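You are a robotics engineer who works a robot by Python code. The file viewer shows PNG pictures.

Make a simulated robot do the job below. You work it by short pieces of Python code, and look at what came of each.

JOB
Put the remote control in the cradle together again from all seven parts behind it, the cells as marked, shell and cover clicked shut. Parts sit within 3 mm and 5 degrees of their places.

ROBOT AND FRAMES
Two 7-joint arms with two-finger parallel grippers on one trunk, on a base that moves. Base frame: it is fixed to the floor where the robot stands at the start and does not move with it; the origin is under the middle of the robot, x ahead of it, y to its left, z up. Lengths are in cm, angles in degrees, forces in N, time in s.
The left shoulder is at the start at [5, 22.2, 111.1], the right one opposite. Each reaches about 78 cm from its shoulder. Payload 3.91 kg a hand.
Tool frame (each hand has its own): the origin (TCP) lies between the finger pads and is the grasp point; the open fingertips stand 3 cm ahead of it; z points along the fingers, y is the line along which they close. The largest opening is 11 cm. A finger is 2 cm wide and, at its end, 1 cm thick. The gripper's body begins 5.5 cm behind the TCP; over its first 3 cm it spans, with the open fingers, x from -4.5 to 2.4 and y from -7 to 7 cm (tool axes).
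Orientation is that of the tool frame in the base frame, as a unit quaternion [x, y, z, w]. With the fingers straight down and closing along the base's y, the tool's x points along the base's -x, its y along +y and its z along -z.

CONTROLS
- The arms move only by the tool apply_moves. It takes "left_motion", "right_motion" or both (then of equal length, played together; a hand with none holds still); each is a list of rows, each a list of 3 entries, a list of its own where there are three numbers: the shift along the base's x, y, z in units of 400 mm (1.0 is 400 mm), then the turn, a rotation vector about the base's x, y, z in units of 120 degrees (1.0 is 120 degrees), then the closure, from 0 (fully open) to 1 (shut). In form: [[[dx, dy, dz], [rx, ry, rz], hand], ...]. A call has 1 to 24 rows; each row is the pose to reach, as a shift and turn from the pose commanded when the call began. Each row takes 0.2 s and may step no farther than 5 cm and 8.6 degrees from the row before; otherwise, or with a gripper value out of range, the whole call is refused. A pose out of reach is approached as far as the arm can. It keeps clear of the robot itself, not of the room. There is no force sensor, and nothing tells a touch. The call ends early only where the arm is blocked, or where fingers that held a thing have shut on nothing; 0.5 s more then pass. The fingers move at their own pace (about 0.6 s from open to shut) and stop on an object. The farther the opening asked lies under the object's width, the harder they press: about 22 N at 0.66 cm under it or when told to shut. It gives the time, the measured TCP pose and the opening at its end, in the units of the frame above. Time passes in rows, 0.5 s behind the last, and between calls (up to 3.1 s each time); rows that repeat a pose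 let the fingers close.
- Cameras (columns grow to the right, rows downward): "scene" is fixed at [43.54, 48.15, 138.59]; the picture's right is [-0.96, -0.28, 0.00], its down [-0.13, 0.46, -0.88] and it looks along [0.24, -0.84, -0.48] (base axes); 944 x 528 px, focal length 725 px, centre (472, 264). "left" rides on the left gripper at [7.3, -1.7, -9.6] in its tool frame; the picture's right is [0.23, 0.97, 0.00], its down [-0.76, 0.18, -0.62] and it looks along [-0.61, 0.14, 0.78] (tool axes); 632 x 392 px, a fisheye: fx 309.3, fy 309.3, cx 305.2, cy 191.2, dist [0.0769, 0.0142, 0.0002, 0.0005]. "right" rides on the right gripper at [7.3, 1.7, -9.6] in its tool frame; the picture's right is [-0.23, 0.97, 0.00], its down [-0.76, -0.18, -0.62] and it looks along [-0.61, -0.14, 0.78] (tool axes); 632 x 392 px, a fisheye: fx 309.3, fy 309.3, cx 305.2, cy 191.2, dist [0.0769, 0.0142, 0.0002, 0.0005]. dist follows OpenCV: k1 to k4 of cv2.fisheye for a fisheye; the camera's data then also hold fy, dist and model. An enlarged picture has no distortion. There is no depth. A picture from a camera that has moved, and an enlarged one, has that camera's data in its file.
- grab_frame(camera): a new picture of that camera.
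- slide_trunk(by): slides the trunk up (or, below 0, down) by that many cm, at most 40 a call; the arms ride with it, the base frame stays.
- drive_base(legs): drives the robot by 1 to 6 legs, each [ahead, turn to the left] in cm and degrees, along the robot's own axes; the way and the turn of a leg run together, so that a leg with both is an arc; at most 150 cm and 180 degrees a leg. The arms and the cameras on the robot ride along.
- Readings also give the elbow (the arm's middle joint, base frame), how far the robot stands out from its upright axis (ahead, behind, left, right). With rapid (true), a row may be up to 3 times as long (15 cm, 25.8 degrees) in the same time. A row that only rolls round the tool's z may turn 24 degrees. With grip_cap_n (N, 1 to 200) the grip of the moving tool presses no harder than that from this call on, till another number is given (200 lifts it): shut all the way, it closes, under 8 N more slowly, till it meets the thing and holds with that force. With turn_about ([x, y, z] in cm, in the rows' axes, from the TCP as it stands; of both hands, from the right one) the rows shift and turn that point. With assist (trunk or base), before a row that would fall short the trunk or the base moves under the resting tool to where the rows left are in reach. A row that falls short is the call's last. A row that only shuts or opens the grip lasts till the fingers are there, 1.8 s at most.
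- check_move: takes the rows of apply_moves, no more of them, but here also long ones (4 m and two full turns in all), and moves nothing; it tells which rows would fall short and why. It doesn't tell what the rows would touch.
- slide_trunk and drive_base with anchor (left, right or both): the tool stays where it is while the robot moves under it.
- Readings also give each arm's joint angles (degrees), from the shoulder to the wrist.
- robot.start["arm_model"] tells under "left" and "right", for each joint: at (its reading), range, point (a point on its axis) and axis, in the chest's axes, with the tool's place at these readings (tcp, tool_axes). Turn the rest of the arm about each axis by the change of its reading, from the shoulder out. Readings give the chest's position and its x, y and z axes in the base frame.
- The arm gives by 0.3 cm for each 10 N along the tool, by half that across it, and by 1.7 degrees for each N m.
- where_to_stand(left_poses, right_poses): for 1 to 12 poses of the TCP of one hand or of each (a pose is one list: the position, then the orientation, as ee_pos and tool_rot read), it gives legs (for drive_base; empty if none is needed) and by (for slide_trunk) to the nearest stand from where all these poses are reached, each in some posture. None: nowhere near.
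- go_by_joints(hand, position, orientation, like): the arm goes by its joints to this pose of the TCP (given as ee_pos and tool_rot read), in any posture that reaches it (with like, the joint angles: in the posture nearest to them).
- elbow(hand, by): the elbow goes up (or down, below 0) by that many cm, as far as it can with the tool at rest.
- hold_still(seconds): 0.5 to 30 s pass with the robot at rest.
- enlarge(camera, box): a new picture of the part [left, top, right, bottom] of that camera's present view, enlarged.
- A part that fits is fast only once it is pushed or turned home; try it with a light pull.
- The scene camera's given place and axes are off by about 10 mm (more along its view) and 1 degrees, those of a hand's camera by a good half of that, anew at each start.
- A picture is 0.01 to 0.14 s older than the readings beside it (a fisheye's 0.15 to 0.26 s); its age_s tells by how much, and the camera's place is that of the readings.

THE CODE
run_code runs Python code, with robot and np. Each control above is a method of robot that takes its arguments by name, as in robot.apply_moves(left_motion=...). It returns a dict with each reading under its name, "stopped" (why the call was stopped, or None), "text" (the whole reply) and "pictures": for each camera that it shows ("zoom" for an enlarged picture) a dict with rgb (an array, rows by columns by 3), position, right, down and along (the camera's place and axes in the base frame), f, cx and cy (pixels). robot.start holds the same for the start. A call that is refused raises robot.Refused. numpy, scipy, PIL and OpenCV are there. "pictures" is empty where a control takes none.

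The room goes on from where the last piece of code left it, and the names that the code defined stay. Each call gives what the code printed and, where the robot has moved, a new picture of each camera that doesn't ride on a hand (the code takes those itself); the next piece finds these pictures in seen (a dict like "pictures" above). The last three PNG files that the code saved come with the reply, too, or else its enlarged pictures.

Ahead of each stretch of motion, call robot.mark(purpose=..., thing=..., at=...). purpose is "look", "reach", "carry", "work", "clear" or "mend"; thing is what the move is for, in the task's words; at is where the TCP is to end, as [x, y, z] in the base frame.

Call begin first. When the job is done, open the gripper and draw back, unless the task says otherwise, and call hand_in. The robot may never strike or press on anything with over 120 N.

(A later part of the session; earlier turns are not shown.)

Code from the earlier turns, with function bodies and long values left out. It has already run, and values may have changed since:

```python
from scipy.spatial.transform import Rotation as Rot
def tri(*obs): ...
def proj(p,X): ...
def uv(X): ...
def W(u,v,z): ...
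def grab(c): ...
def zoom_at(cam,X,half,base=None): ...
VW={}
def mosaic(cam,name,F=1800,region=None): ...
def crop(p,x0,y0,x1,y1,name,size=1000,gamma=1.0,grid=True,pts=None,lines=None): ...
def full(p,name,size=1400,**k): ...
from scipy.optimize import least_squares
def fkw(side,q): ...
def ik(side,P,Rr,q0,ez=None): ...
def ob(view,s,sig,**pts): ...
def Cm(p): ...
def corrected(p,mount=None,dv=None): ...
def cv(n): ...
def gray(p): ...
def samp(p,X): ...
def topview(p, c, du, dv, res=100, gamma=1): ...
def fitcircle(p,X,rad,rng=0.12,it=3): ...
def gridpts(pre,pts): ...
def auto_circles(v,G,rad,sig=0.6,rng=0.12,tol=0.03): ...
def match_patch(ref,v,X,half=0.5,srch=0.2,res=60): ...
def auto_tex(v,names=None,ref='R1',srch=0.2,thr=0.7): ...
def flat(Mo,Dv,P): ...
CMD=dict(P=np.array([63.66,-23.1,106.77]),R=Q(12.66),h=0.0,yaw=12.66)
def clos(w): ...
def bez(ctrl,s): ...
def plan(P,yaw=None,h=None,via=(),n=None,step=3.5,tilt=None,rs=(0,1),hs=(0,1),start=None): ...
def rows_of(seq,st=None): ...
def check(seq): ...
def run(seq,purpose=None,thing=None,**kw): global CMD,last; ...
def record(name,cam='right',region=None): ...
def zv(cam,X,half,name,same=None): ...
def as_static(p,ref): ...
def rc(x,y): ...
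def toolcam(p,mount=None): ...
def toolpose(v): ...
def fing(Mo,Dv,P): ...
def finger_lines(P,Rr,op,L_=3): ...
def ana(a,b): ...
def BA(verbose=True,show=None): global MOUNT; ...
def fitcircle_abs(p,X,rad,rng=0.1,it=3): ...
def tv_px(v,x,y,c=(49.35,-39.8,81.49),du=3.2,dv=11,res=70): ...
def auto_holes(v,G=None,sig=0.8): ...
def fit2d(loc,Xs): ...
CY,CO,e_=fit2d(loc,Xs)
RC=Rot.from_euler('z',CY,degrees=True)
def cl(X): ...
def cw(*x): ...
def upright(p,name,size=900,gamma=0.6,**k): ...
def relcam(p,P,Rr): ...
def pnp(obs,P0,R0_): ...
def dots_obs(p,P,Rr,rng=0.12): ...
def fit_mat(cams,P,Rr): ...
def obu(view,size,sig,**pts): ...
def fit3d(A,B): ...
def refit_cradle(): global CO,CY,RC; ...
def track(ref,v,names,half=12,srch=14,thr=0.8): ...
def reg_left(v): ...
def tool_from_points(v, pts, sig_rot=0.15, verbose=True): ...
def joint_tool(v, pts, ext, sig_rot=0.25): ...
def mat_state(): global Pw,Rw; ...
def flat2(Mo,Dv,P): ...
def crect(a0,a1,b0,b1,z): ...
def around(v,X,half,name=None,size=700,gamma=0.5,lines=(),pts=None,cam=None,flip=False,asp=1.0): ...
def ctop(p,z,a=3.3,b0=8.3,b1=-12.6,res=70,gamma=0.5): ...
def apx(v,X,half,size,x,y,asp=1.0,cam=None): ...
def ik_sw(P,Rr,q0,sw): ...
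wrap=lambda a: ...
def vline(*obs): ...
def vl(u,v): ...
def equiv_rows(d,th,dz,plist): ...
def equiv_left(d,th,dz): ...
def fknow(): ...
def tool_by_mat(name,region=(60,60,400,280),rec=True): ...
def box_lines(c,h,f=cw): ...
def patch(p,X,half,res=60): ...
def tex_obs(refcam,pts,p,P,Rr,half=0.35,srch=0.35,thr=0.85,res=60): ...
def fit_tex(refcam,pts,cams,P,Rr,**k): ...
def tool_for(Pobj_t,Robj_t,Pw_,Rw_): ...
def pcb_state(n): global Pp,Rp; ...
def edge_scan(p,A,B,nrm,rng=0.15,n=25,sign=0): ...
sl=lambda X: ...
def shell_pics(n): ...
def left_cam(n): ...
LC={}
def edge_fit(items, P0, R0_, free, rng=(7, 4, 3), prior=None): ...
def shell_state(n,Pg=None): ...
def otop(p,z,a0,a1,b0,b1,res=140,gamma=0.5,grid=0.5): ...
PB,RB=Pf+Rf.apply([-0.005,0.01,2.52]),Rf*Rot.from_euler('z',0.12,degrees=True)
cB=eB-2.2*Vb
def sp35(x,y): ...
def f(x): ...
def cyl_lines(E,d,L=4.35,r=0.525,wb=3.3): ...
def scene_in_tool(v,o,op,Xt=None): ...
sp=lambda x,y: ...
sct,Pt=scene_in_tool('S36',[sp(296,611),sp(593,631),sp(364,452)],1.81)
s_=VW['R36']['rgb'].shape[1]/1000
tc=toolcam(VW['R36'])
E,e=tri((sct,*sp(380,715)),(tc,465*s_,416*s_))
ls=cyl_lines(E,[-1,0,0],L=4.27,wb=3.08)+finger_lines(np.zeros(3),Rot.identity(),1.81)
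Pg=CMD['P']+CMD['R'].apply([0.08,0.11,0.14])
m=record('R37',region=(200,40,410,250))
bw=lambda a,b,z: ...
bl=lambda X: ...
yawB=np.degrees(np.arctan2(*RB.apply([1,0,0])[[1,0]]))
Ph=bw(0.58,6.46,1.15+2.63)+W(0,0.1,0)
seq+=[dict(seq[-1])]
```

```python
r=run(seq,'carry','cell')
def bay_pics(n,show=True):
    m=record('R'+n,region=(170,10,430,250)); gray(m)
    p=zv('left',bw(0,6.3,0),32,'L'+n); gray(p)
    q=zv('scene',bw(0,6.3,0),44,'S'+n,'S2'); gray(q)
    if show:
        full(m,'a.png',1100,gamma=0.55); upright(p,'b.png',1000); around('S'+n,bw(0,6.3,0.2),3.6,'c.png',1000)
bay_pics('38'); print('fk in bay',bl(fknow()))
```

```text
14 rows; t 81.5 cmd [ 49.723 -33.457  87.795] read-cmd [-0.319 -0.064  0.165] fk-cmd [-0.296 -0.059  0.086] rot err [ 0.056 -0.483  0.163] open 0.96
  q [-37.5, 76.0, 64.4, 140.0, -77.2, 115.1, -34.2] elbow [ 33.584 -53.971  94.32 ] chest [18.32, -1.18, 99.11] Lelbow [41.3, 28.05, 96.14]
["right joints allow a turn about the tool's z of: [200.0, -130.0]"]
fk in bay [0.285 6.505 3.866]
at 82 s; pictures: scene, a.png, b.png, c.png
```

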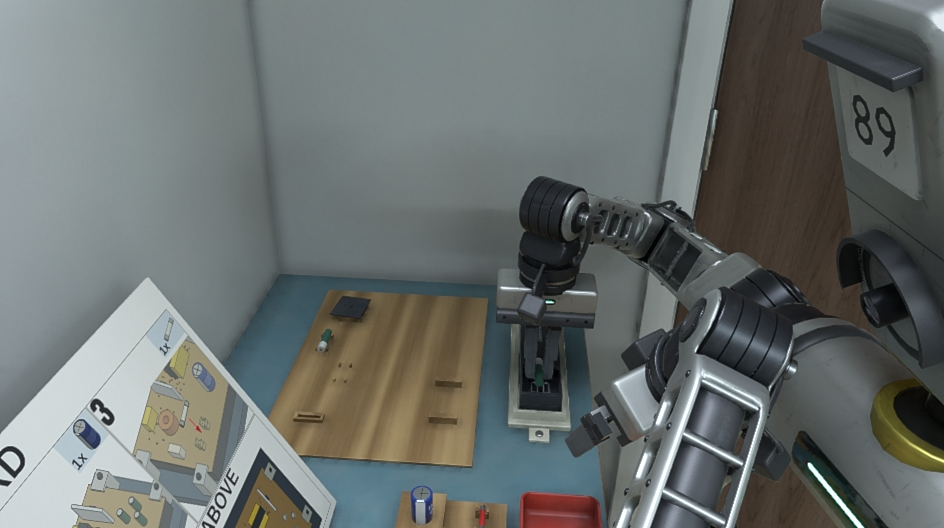

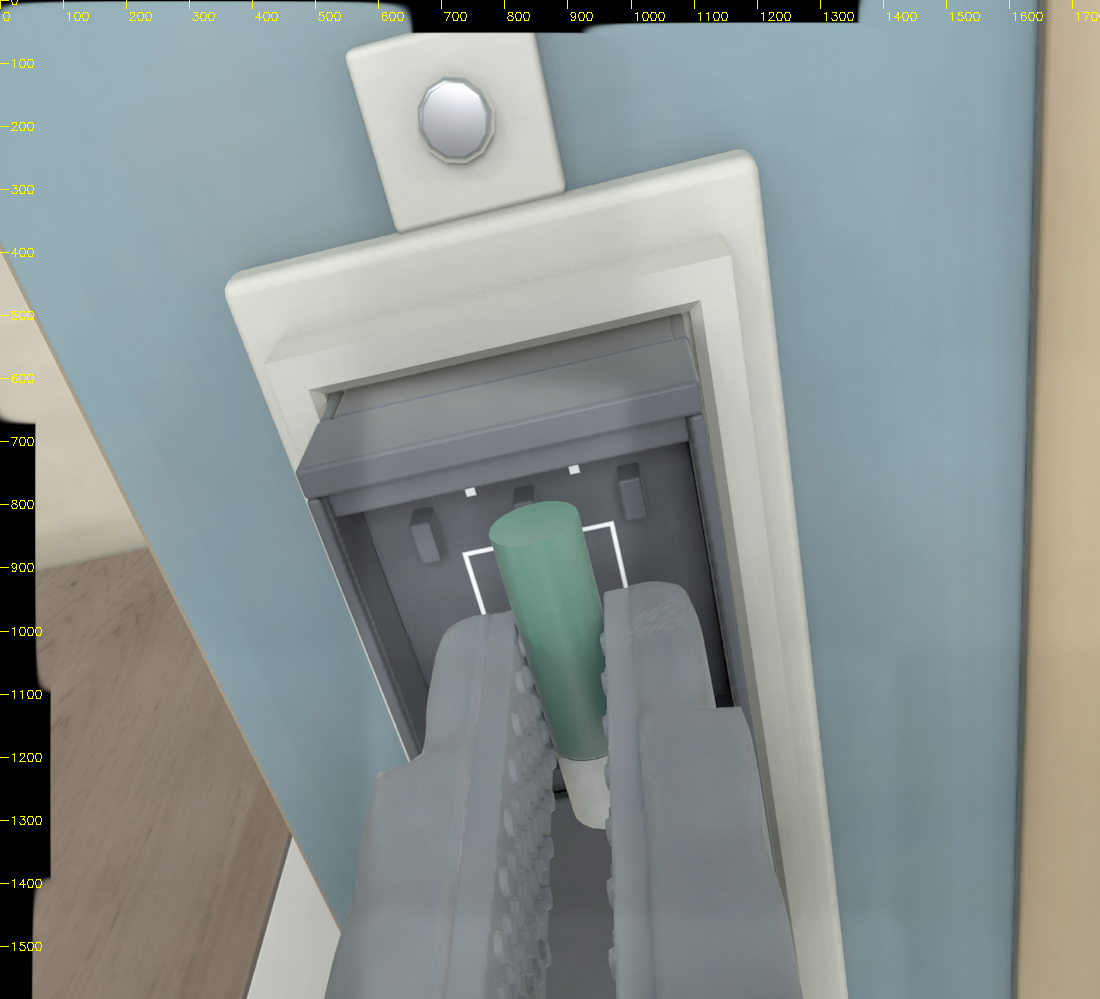

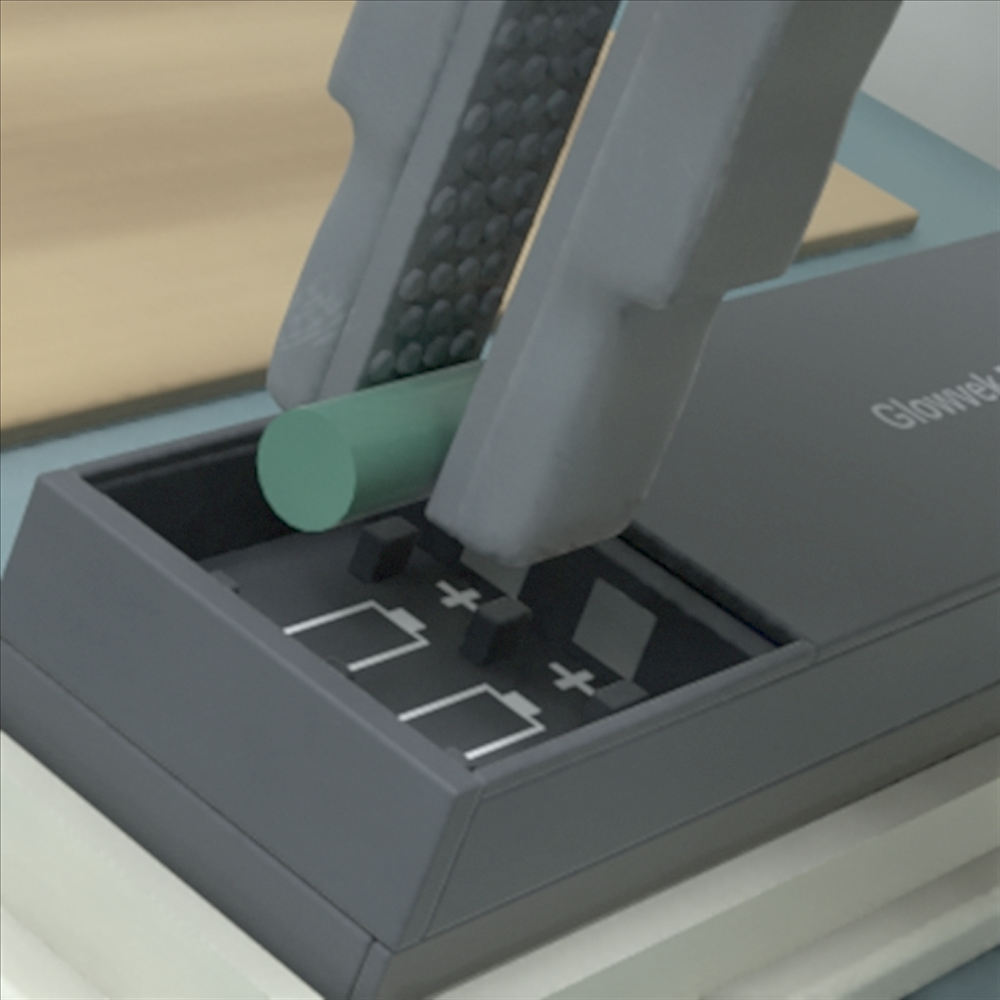

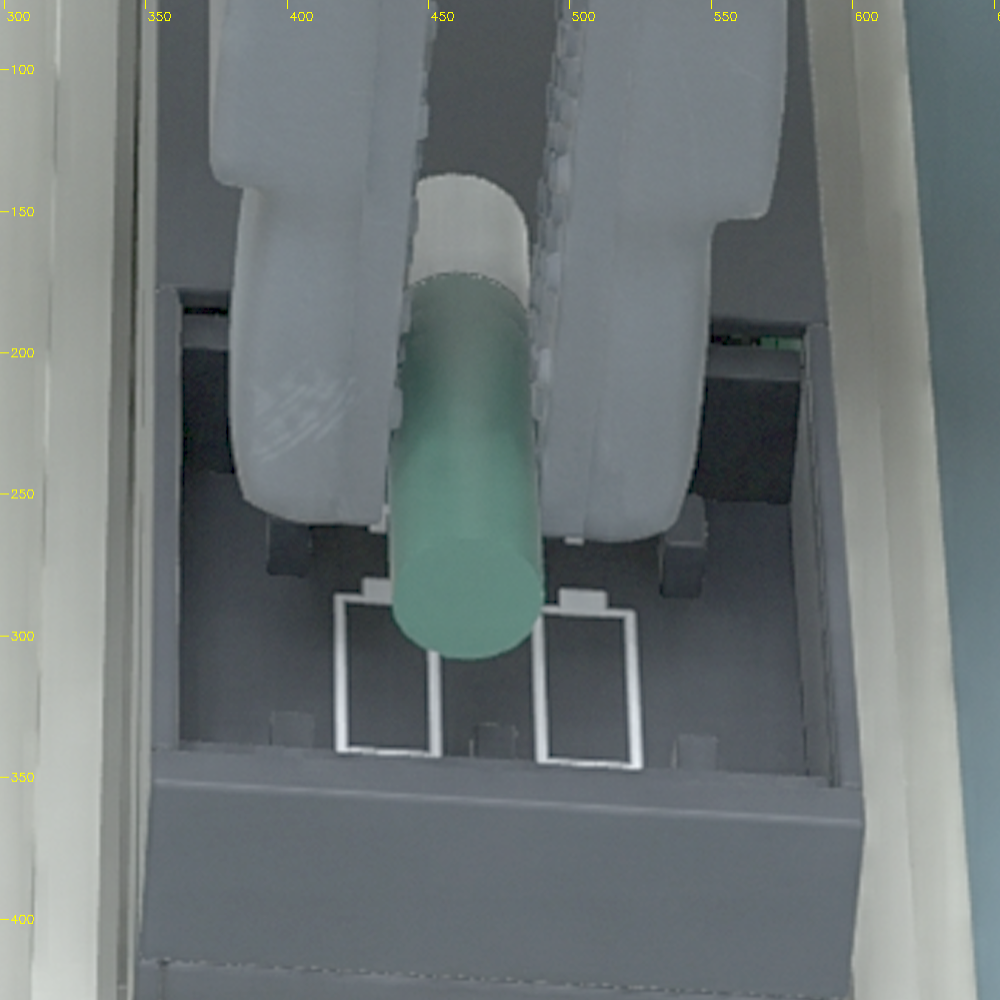

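```python
def rect(a0,a1,b0,b1,z): return np.array([[a0,b0,z],[a1,b0,z],[a1,b1,z],[a0,b1,z]],float)
BAY=[rect(-2.3,2.3,3.67,9.07,0),rect(-2.3,2.3,4.09,8.68,-0.2),rect(-2.3,2.3,4.09,8.68,-1.4),rect(-2.5,2.5,-9.5,9.5,0)]+[rect(a-.15,a+.15,b0,b1,-0.95) for a in(1.47,0.02,-1.43) for b0,b1 in((4.68,5.25),(7.47,8.05))]
lc=left_cam('38'); lcb=relcam(lc,PB,RB); scb=relcam(cv('S38'),PB,RB)
Pt=fknow()+W(0.03,0.05,0.03); Rt=CMD['R']
def tool2bay(tc,Pt,Rt):
    q=dict(tc); q['position']=bl(Pt+Rt.apply(tc['position']))
    for k in('right','down','along'): q[k]=(RB.inv()*Rt).apply(tc[k])
    return q
rcb=tool2bay(toolcam(VW['R38']),Pt,Rt)
C0=np.array([0,7.8,0.]); 
around(None,C0,2.9,'a.png',1200,lines=BAY,cam=rcb); around(None,np.array([0,6.8,0]),3.8,'b.png',1200,lines=BAY,cam=lcb,flip=True); around(None,np.array([0,6.5,0]),3,'c.png',1200,lines=BAY,cam=scb)
```

```text
LW38 11 marks; shift [-0.018  0.001  0.009  0.017  0.014 -0.002] res [0.1 0.2 0.2 0.4 0.3 0.5 0.4 0.2 0.9 0.8 0.3]
at 82 s; pictures: a.png, b.png, c.png
```

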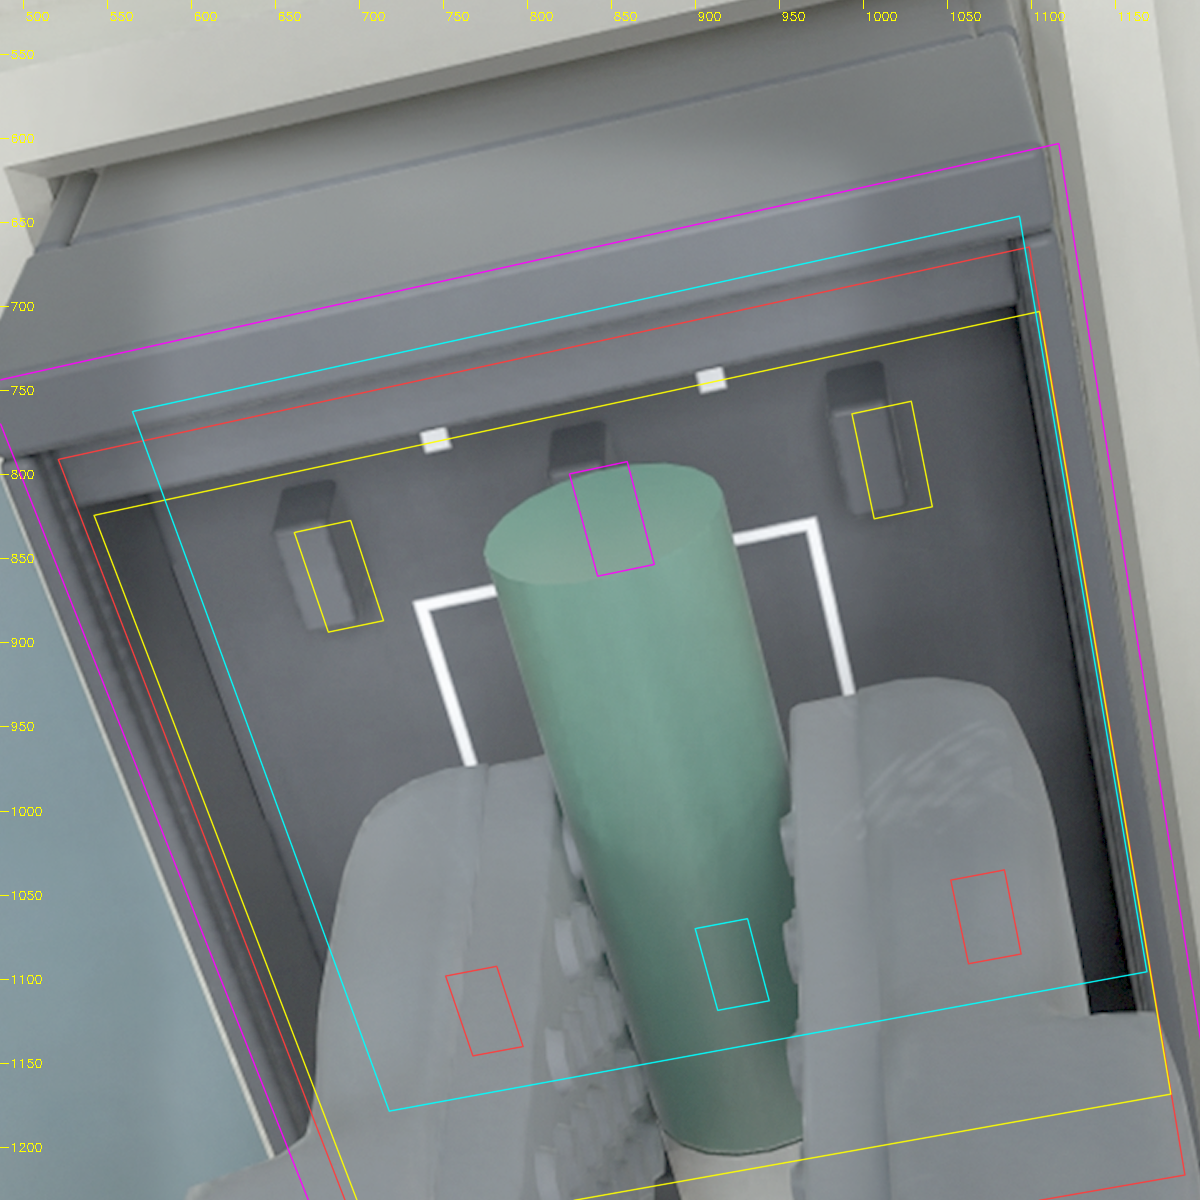

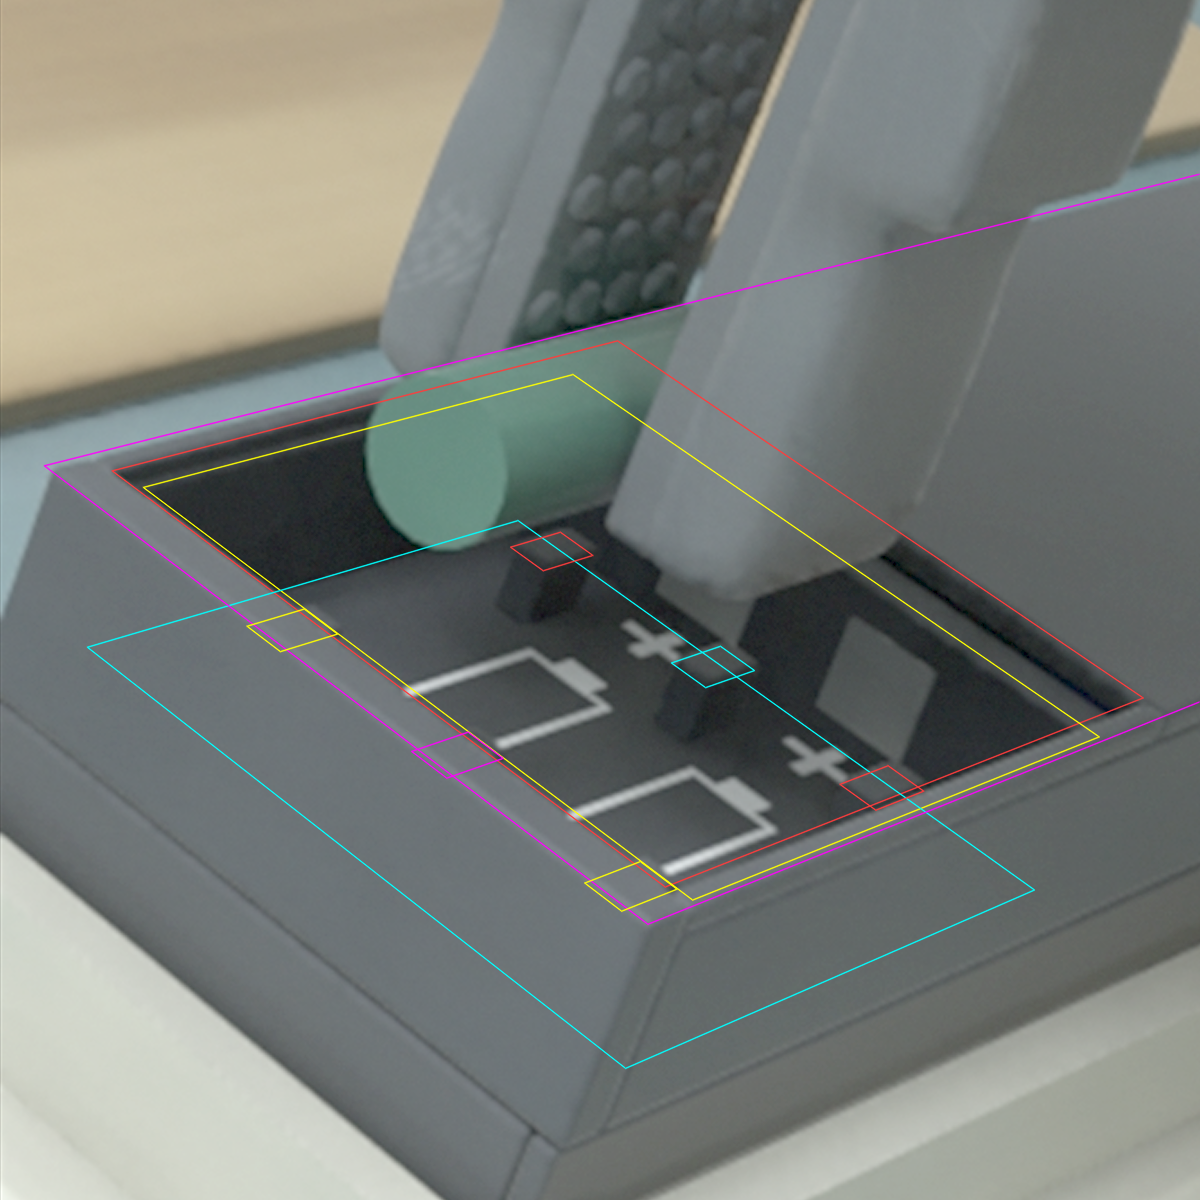

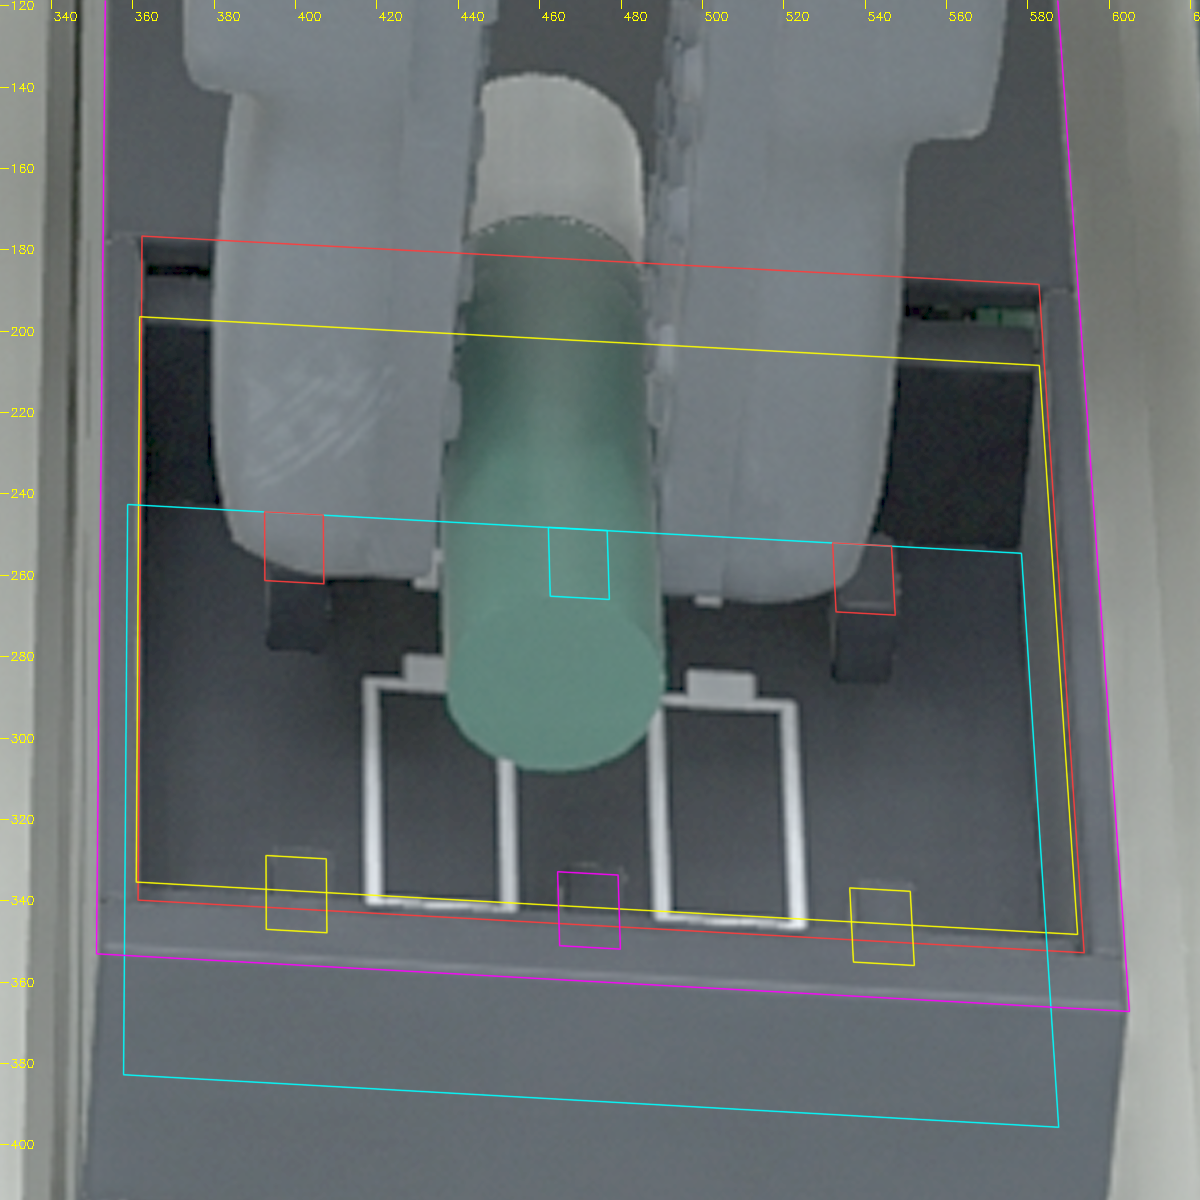

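```python
rp=lambda x,y: apx(None,C0,2.9,1200,x,y,cam=rcb)
lp=lambda x,y: apx(None,np.array([0,6.8,0]),3.8,1200,1199-x,1199-y,cam=lcb)
sp=lambda x,y: apx(None,np.array([0,6.5,0]),3,1200,x,y,cam=scb)
print('left+scene',tri((lcb,*lp(437,470)),(scb,*sp(555.5,681))))
pts=[((-1.43,7.76,-0.95),rp(316,576)),((1.47,7.76,-0.95),rp(869,458)),((-2.3,8.68,-0.2),rp(78,510)),((2.3,8.68,-0.2),rp(1020,302)),((2.5,9.5,0),rp(1040,147))]
tc=toolcam(VW['R38']); oR=rp(604,523); oL=lp(437,470); oS=sp(555.5,681)
def f(x):
    Rr=Rot.from_rotvec(x[3:6],degrees=True)*CMD['R']; c=tool2bay(tc,fknow()+x[:3],Rr); E=x[6:]
    Et=Rr.inv().apply(bw(*E)-fknow()-x[:3])
    return np.r_[(proj(c,[p[0] for p in pts])-np.array([p[1] for p in pts])).ravel()/2,(proj(c,E)[0]-oR)/1.5,(proj(lcb,E)[0]-oL)/1,(proj(scb,E)[0]-oS)/1,x[:3]/0.15,x[3:6]/0.3,Et[1]/0.03,(Et[2]-2.62)/0.05]
s=least_squares(f,np.r_[np.zeros(6),0.3,8.6,1.2]); print(s.x.round(3),s.fun.round(1))
Rt=Rot.from_rotvec(s.x[3:6],degrees=True)*CMD['R']; Pt=fknow()+s.x[:3]; E=s.x[6:]; Et=Rt.inv().apply(bw(*E)-Pt); print('E',E,'Et',Et,'tool',bl(Pt),'dir',(RB.inv()*Rt).apply([-1,0,0]))
rcb2=tool2bay(tc,Pt,Rt); ls=cyl_lines(E,[0,-1,0],L=4.27,wb=3.08)
around(None,np.array([0,7,0.]),3.1,'a.png',1200,lines=BAY+ls,cam=rcb2); around(None,np.array([0,7.3,0.8]),2.5,'b.png',1000,lines=ls,cam=lcb,flip=True); around(None,np.array([0,6.5,0]),3,'c.png',1000,lines=ls,cam=scb)
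```

```text
left+scene (array([0.333, 8.65 , 1.131]), array([0.012, 0.012]))
[ 0.087  0.016 -0.01   0.098 -0.335  0.217  0.347  8.669  1.134] [ 0.9 -0.6  1.6 -0.1 -1.6  0.4  0.6  1.7  0.4 -2.4 -0.8  0.9  0.9  1.1 -0.9  1.   0.6  0.1 -0.1  0.3 -1.1  0.7 -1.2  2.1]
E [0.347 8.669 1.134] Et [ 2.167 -0.035  2.723] tool [0.373 6.501 3.856] dir [ 0.004 -1.    -0.   ]
at 82 s; pictures: a.png, b.png, c.png
```

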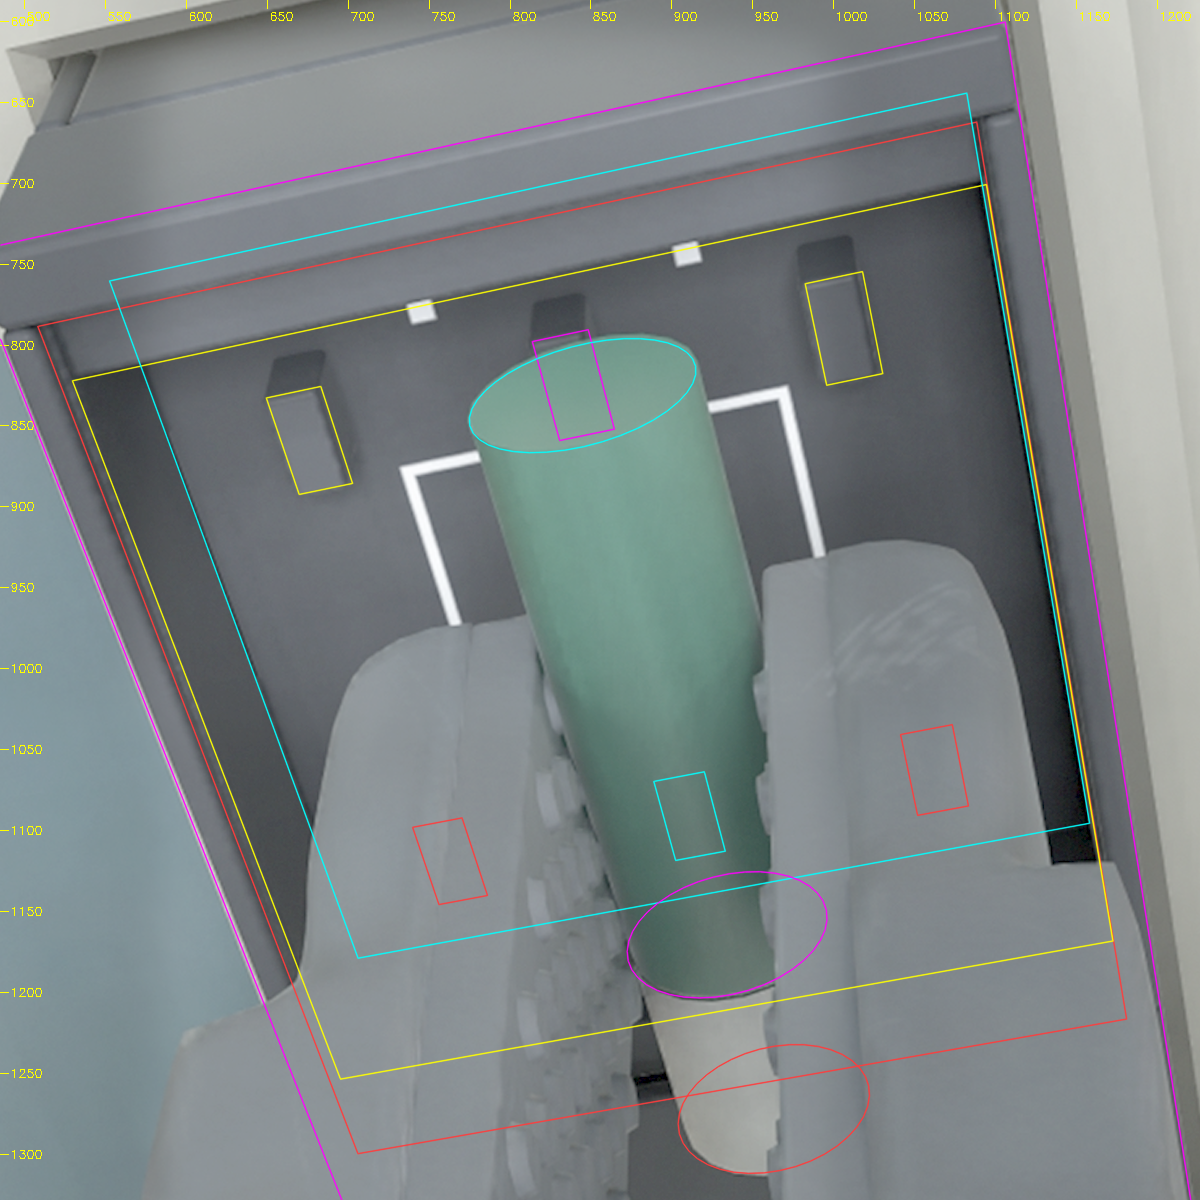

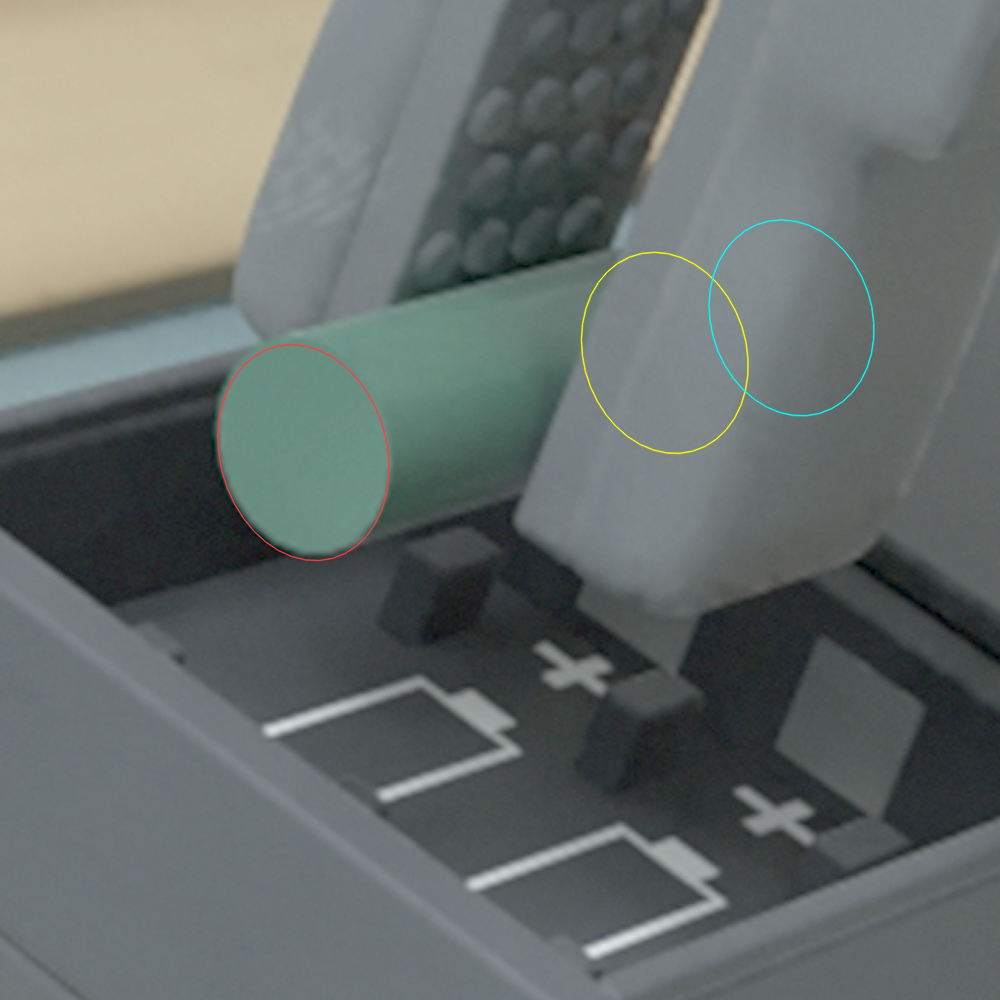

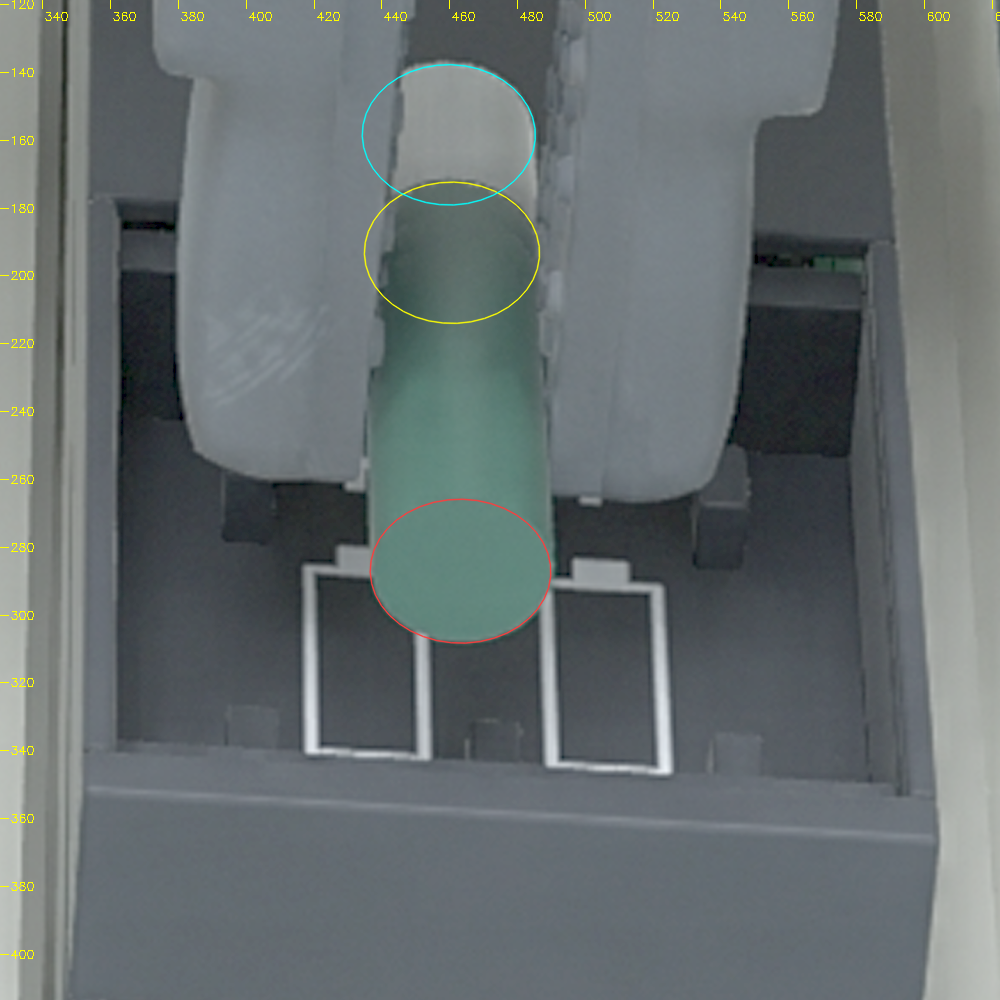

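```python
F38=bl(fknow()); E38=E.copy()
def bmove(d,**k): return plan(CMD['P']+RB.apply(d),**k)
seq=bmove([0.05,-0.02,-0.65],n=3); seq+=[dict(seq[-1])]
r=run(seq,'carry','cell')
bay_pics('39',show=False); print('fk in bay',bl(fknow()),'pred E',E38+bl(fknow())-F38)
def bay_cams(n,off=(0.087,0.016,-0.01),rot=(0.098,-0.335,0.217)):
    lcb=relcam(left_cam(n) if n not in LC else dict(VW['L'+n],**LC[n]),PB,RB); scb=relcam(cv('S'+n),PB,RB)
    rcb=tool2bay(toolcam(VW['R'+n]),fknow()+np.array(off),Rot.from_rotvec(rot,degrees=True)*CMD['R']); return rcb,lcb,scb
def show3(cams,ls,bay=True,z=0.3):
    b=BAY if bay else []
    around(None,np.array([0,7.3,0.]),2.9,'a.png',1100,lines=ls+b,cam=cams[0]); around(None,np.array([0,7.0,z]),3.2,'b.png',1100,lines=ls+b[:1],cam=cams[1],flip=True); around(None,np.array([0,6.5,0]),3,'c.png',1100,lines=ls+b[:2],cam=cams[2])
cams=bay_cams('39'); Ep=E38+bl(fknow())-F38
show3(cams,cyl_lines(Ep,[0,-1,0],L=4.27,wb=3.08))
```

```text
4 rows; t 82.4 cmd [ 49.773 -33.476  87.145] read-cmd [-0.142 -0.084  0.005] fk-cmd [-0.163 -0.129 -0.01 ] rot err [-0.232 -0.108  0.163] open 0.96
  q [-38.1, 75.4, 63.1, 140.0, -79.0, 114.3, -35.1] elbow [ 33.481 -54.112  93.83 ] chest [18.32, -1.18, 99.11] Lelbow [41.3, 28.05, 96.14]
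["right joints allow a turn about the tool's z of: [200.0, -130.0]"]
fk in bay [0.466 6.413 3.12 ] pred E [0.529 8.578 0.388]
LW39 11 marks; shift [-0.025 -0.001  0.013  0.032 -0.003 -0.002] res [0.1 0.2 0.3 0.6 0.3 0.4 0.5 0.3 0.9 0.8 0.3]
at 82 s; pictures: scene, a.png, b.png, c.png
```

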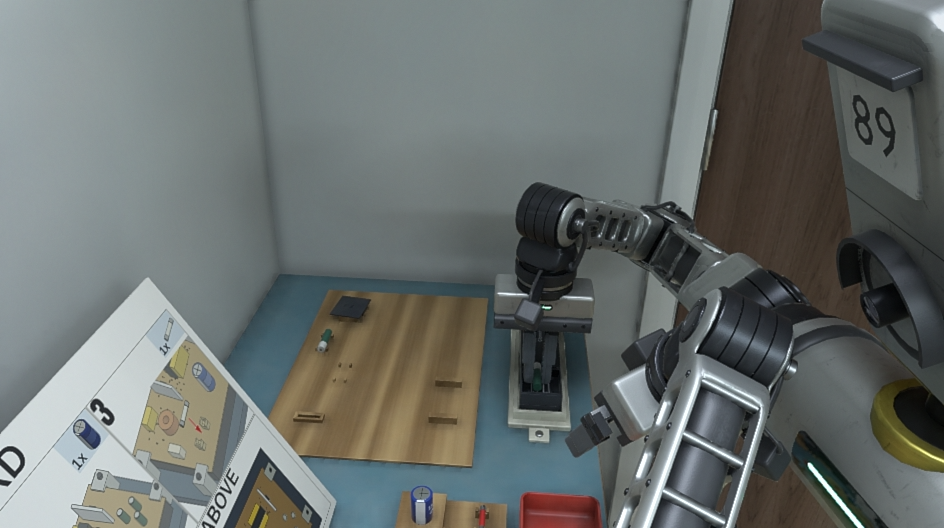

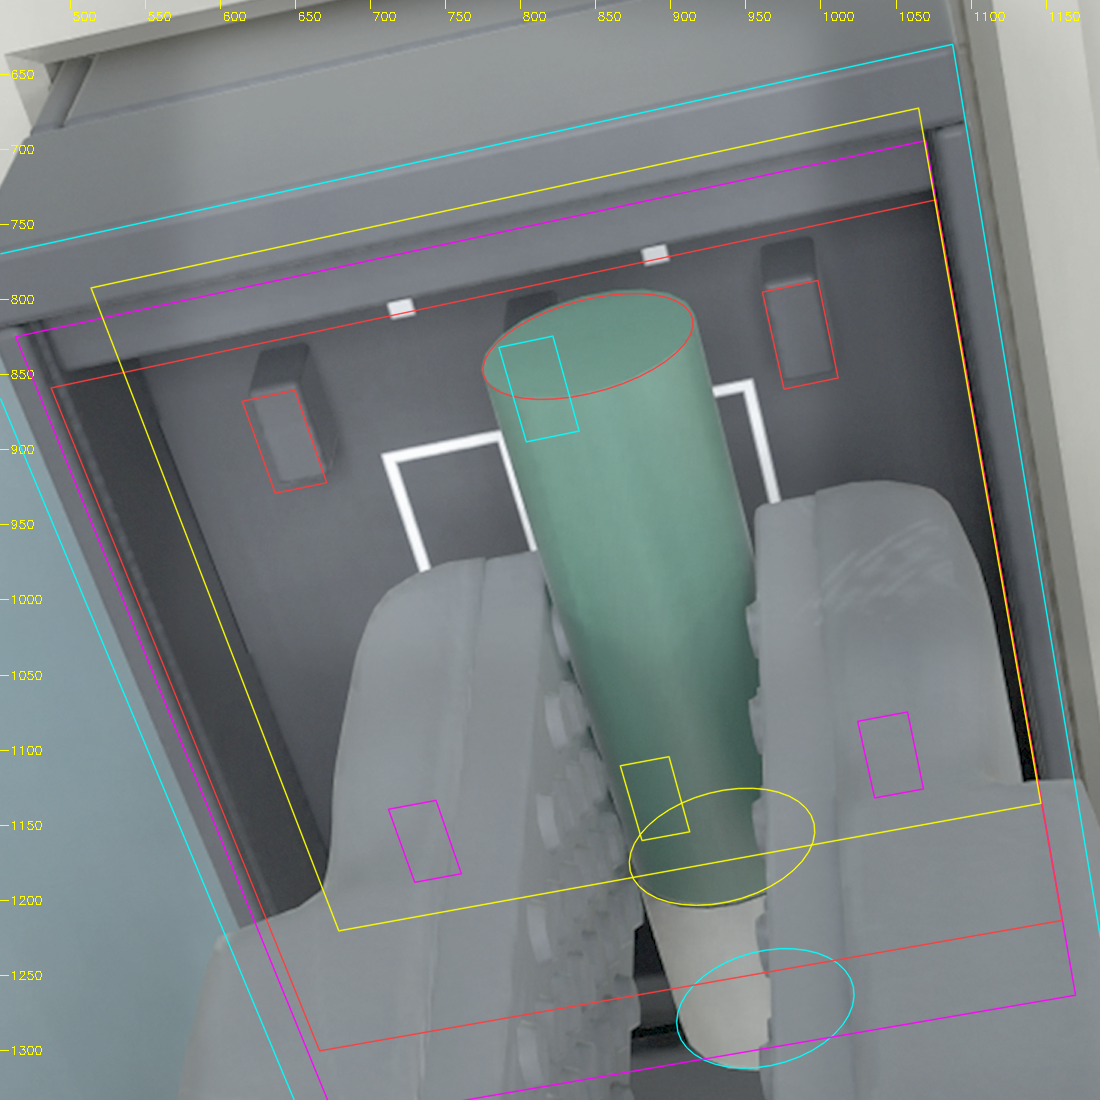

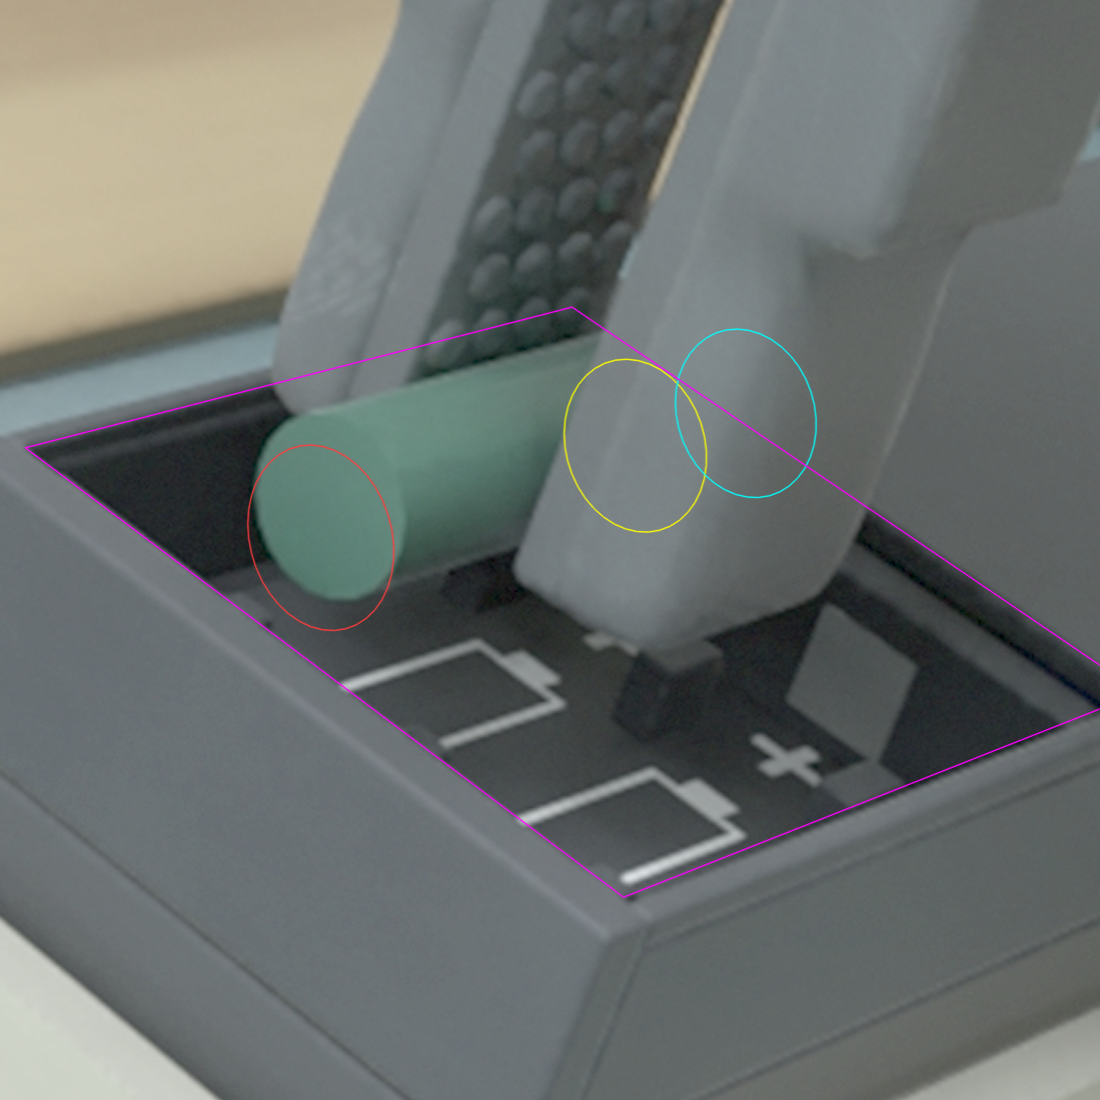

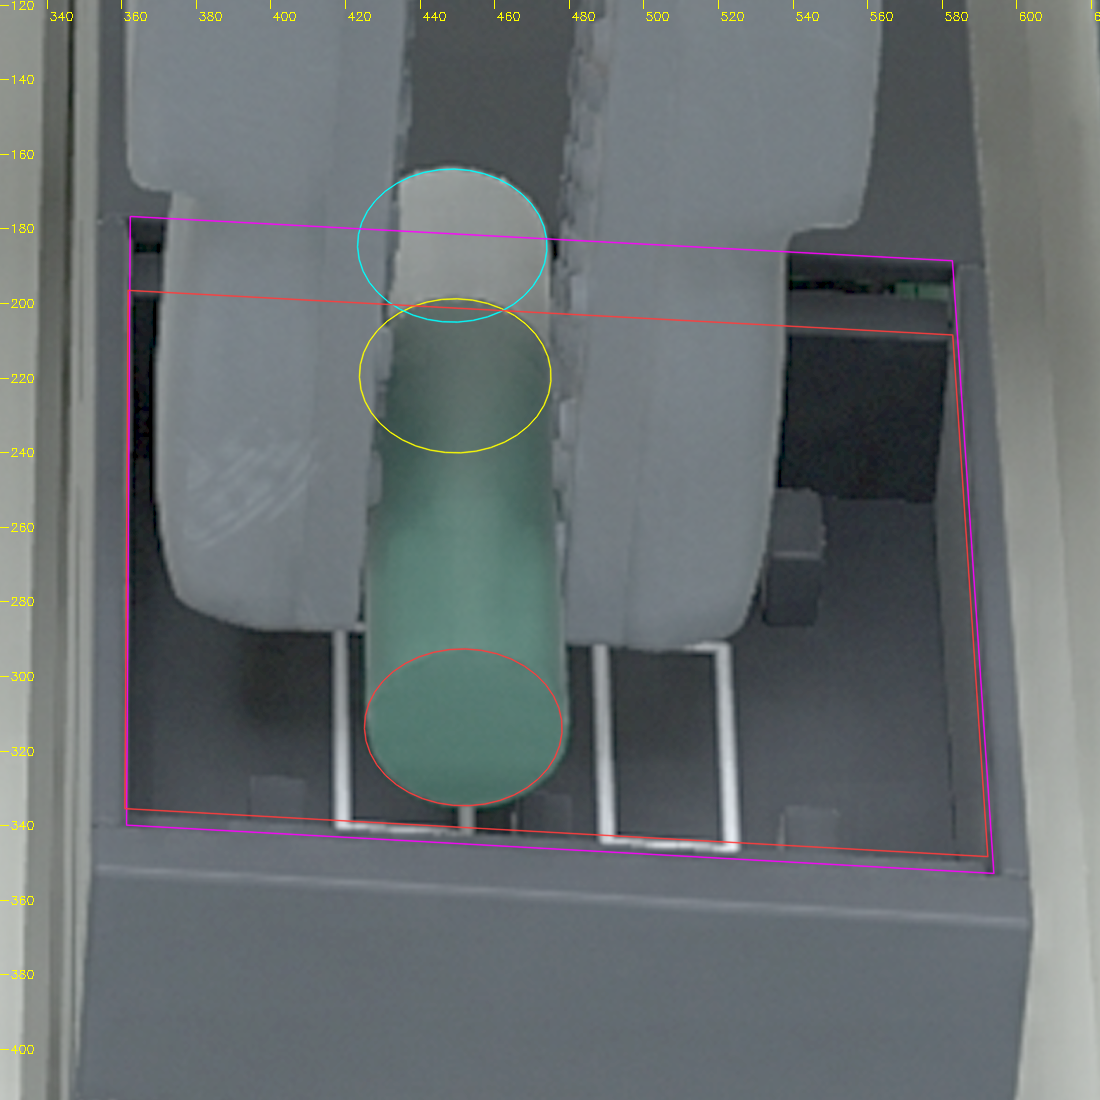

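```python
last=robot.hold_still(seconds=0.5)
bay_pics('40',show=False); Ep=E38+bl(fknow())-F38; print('fk in bay',bl(fknow()),'pred E',Ep)
cams=bay_cams('40'); show3(cams,cyl_lines(Ep,[0,-1,0],L=4.27,wb=3.08))
```

```text
fk in bay [0.466 6.413 3.12 ] pred E [0.529 8.578 0.388]
LW40 11 marks; shift [-0.023  0.002  0.014  0.035 -0.001 -0.005] res [0.1 0.3 0.1 0.6 0.2 0.4 0.5 0.2 0.8 0.8 0.2]
at 83 s; pictures: scene, a.png, b.png, c.png
```

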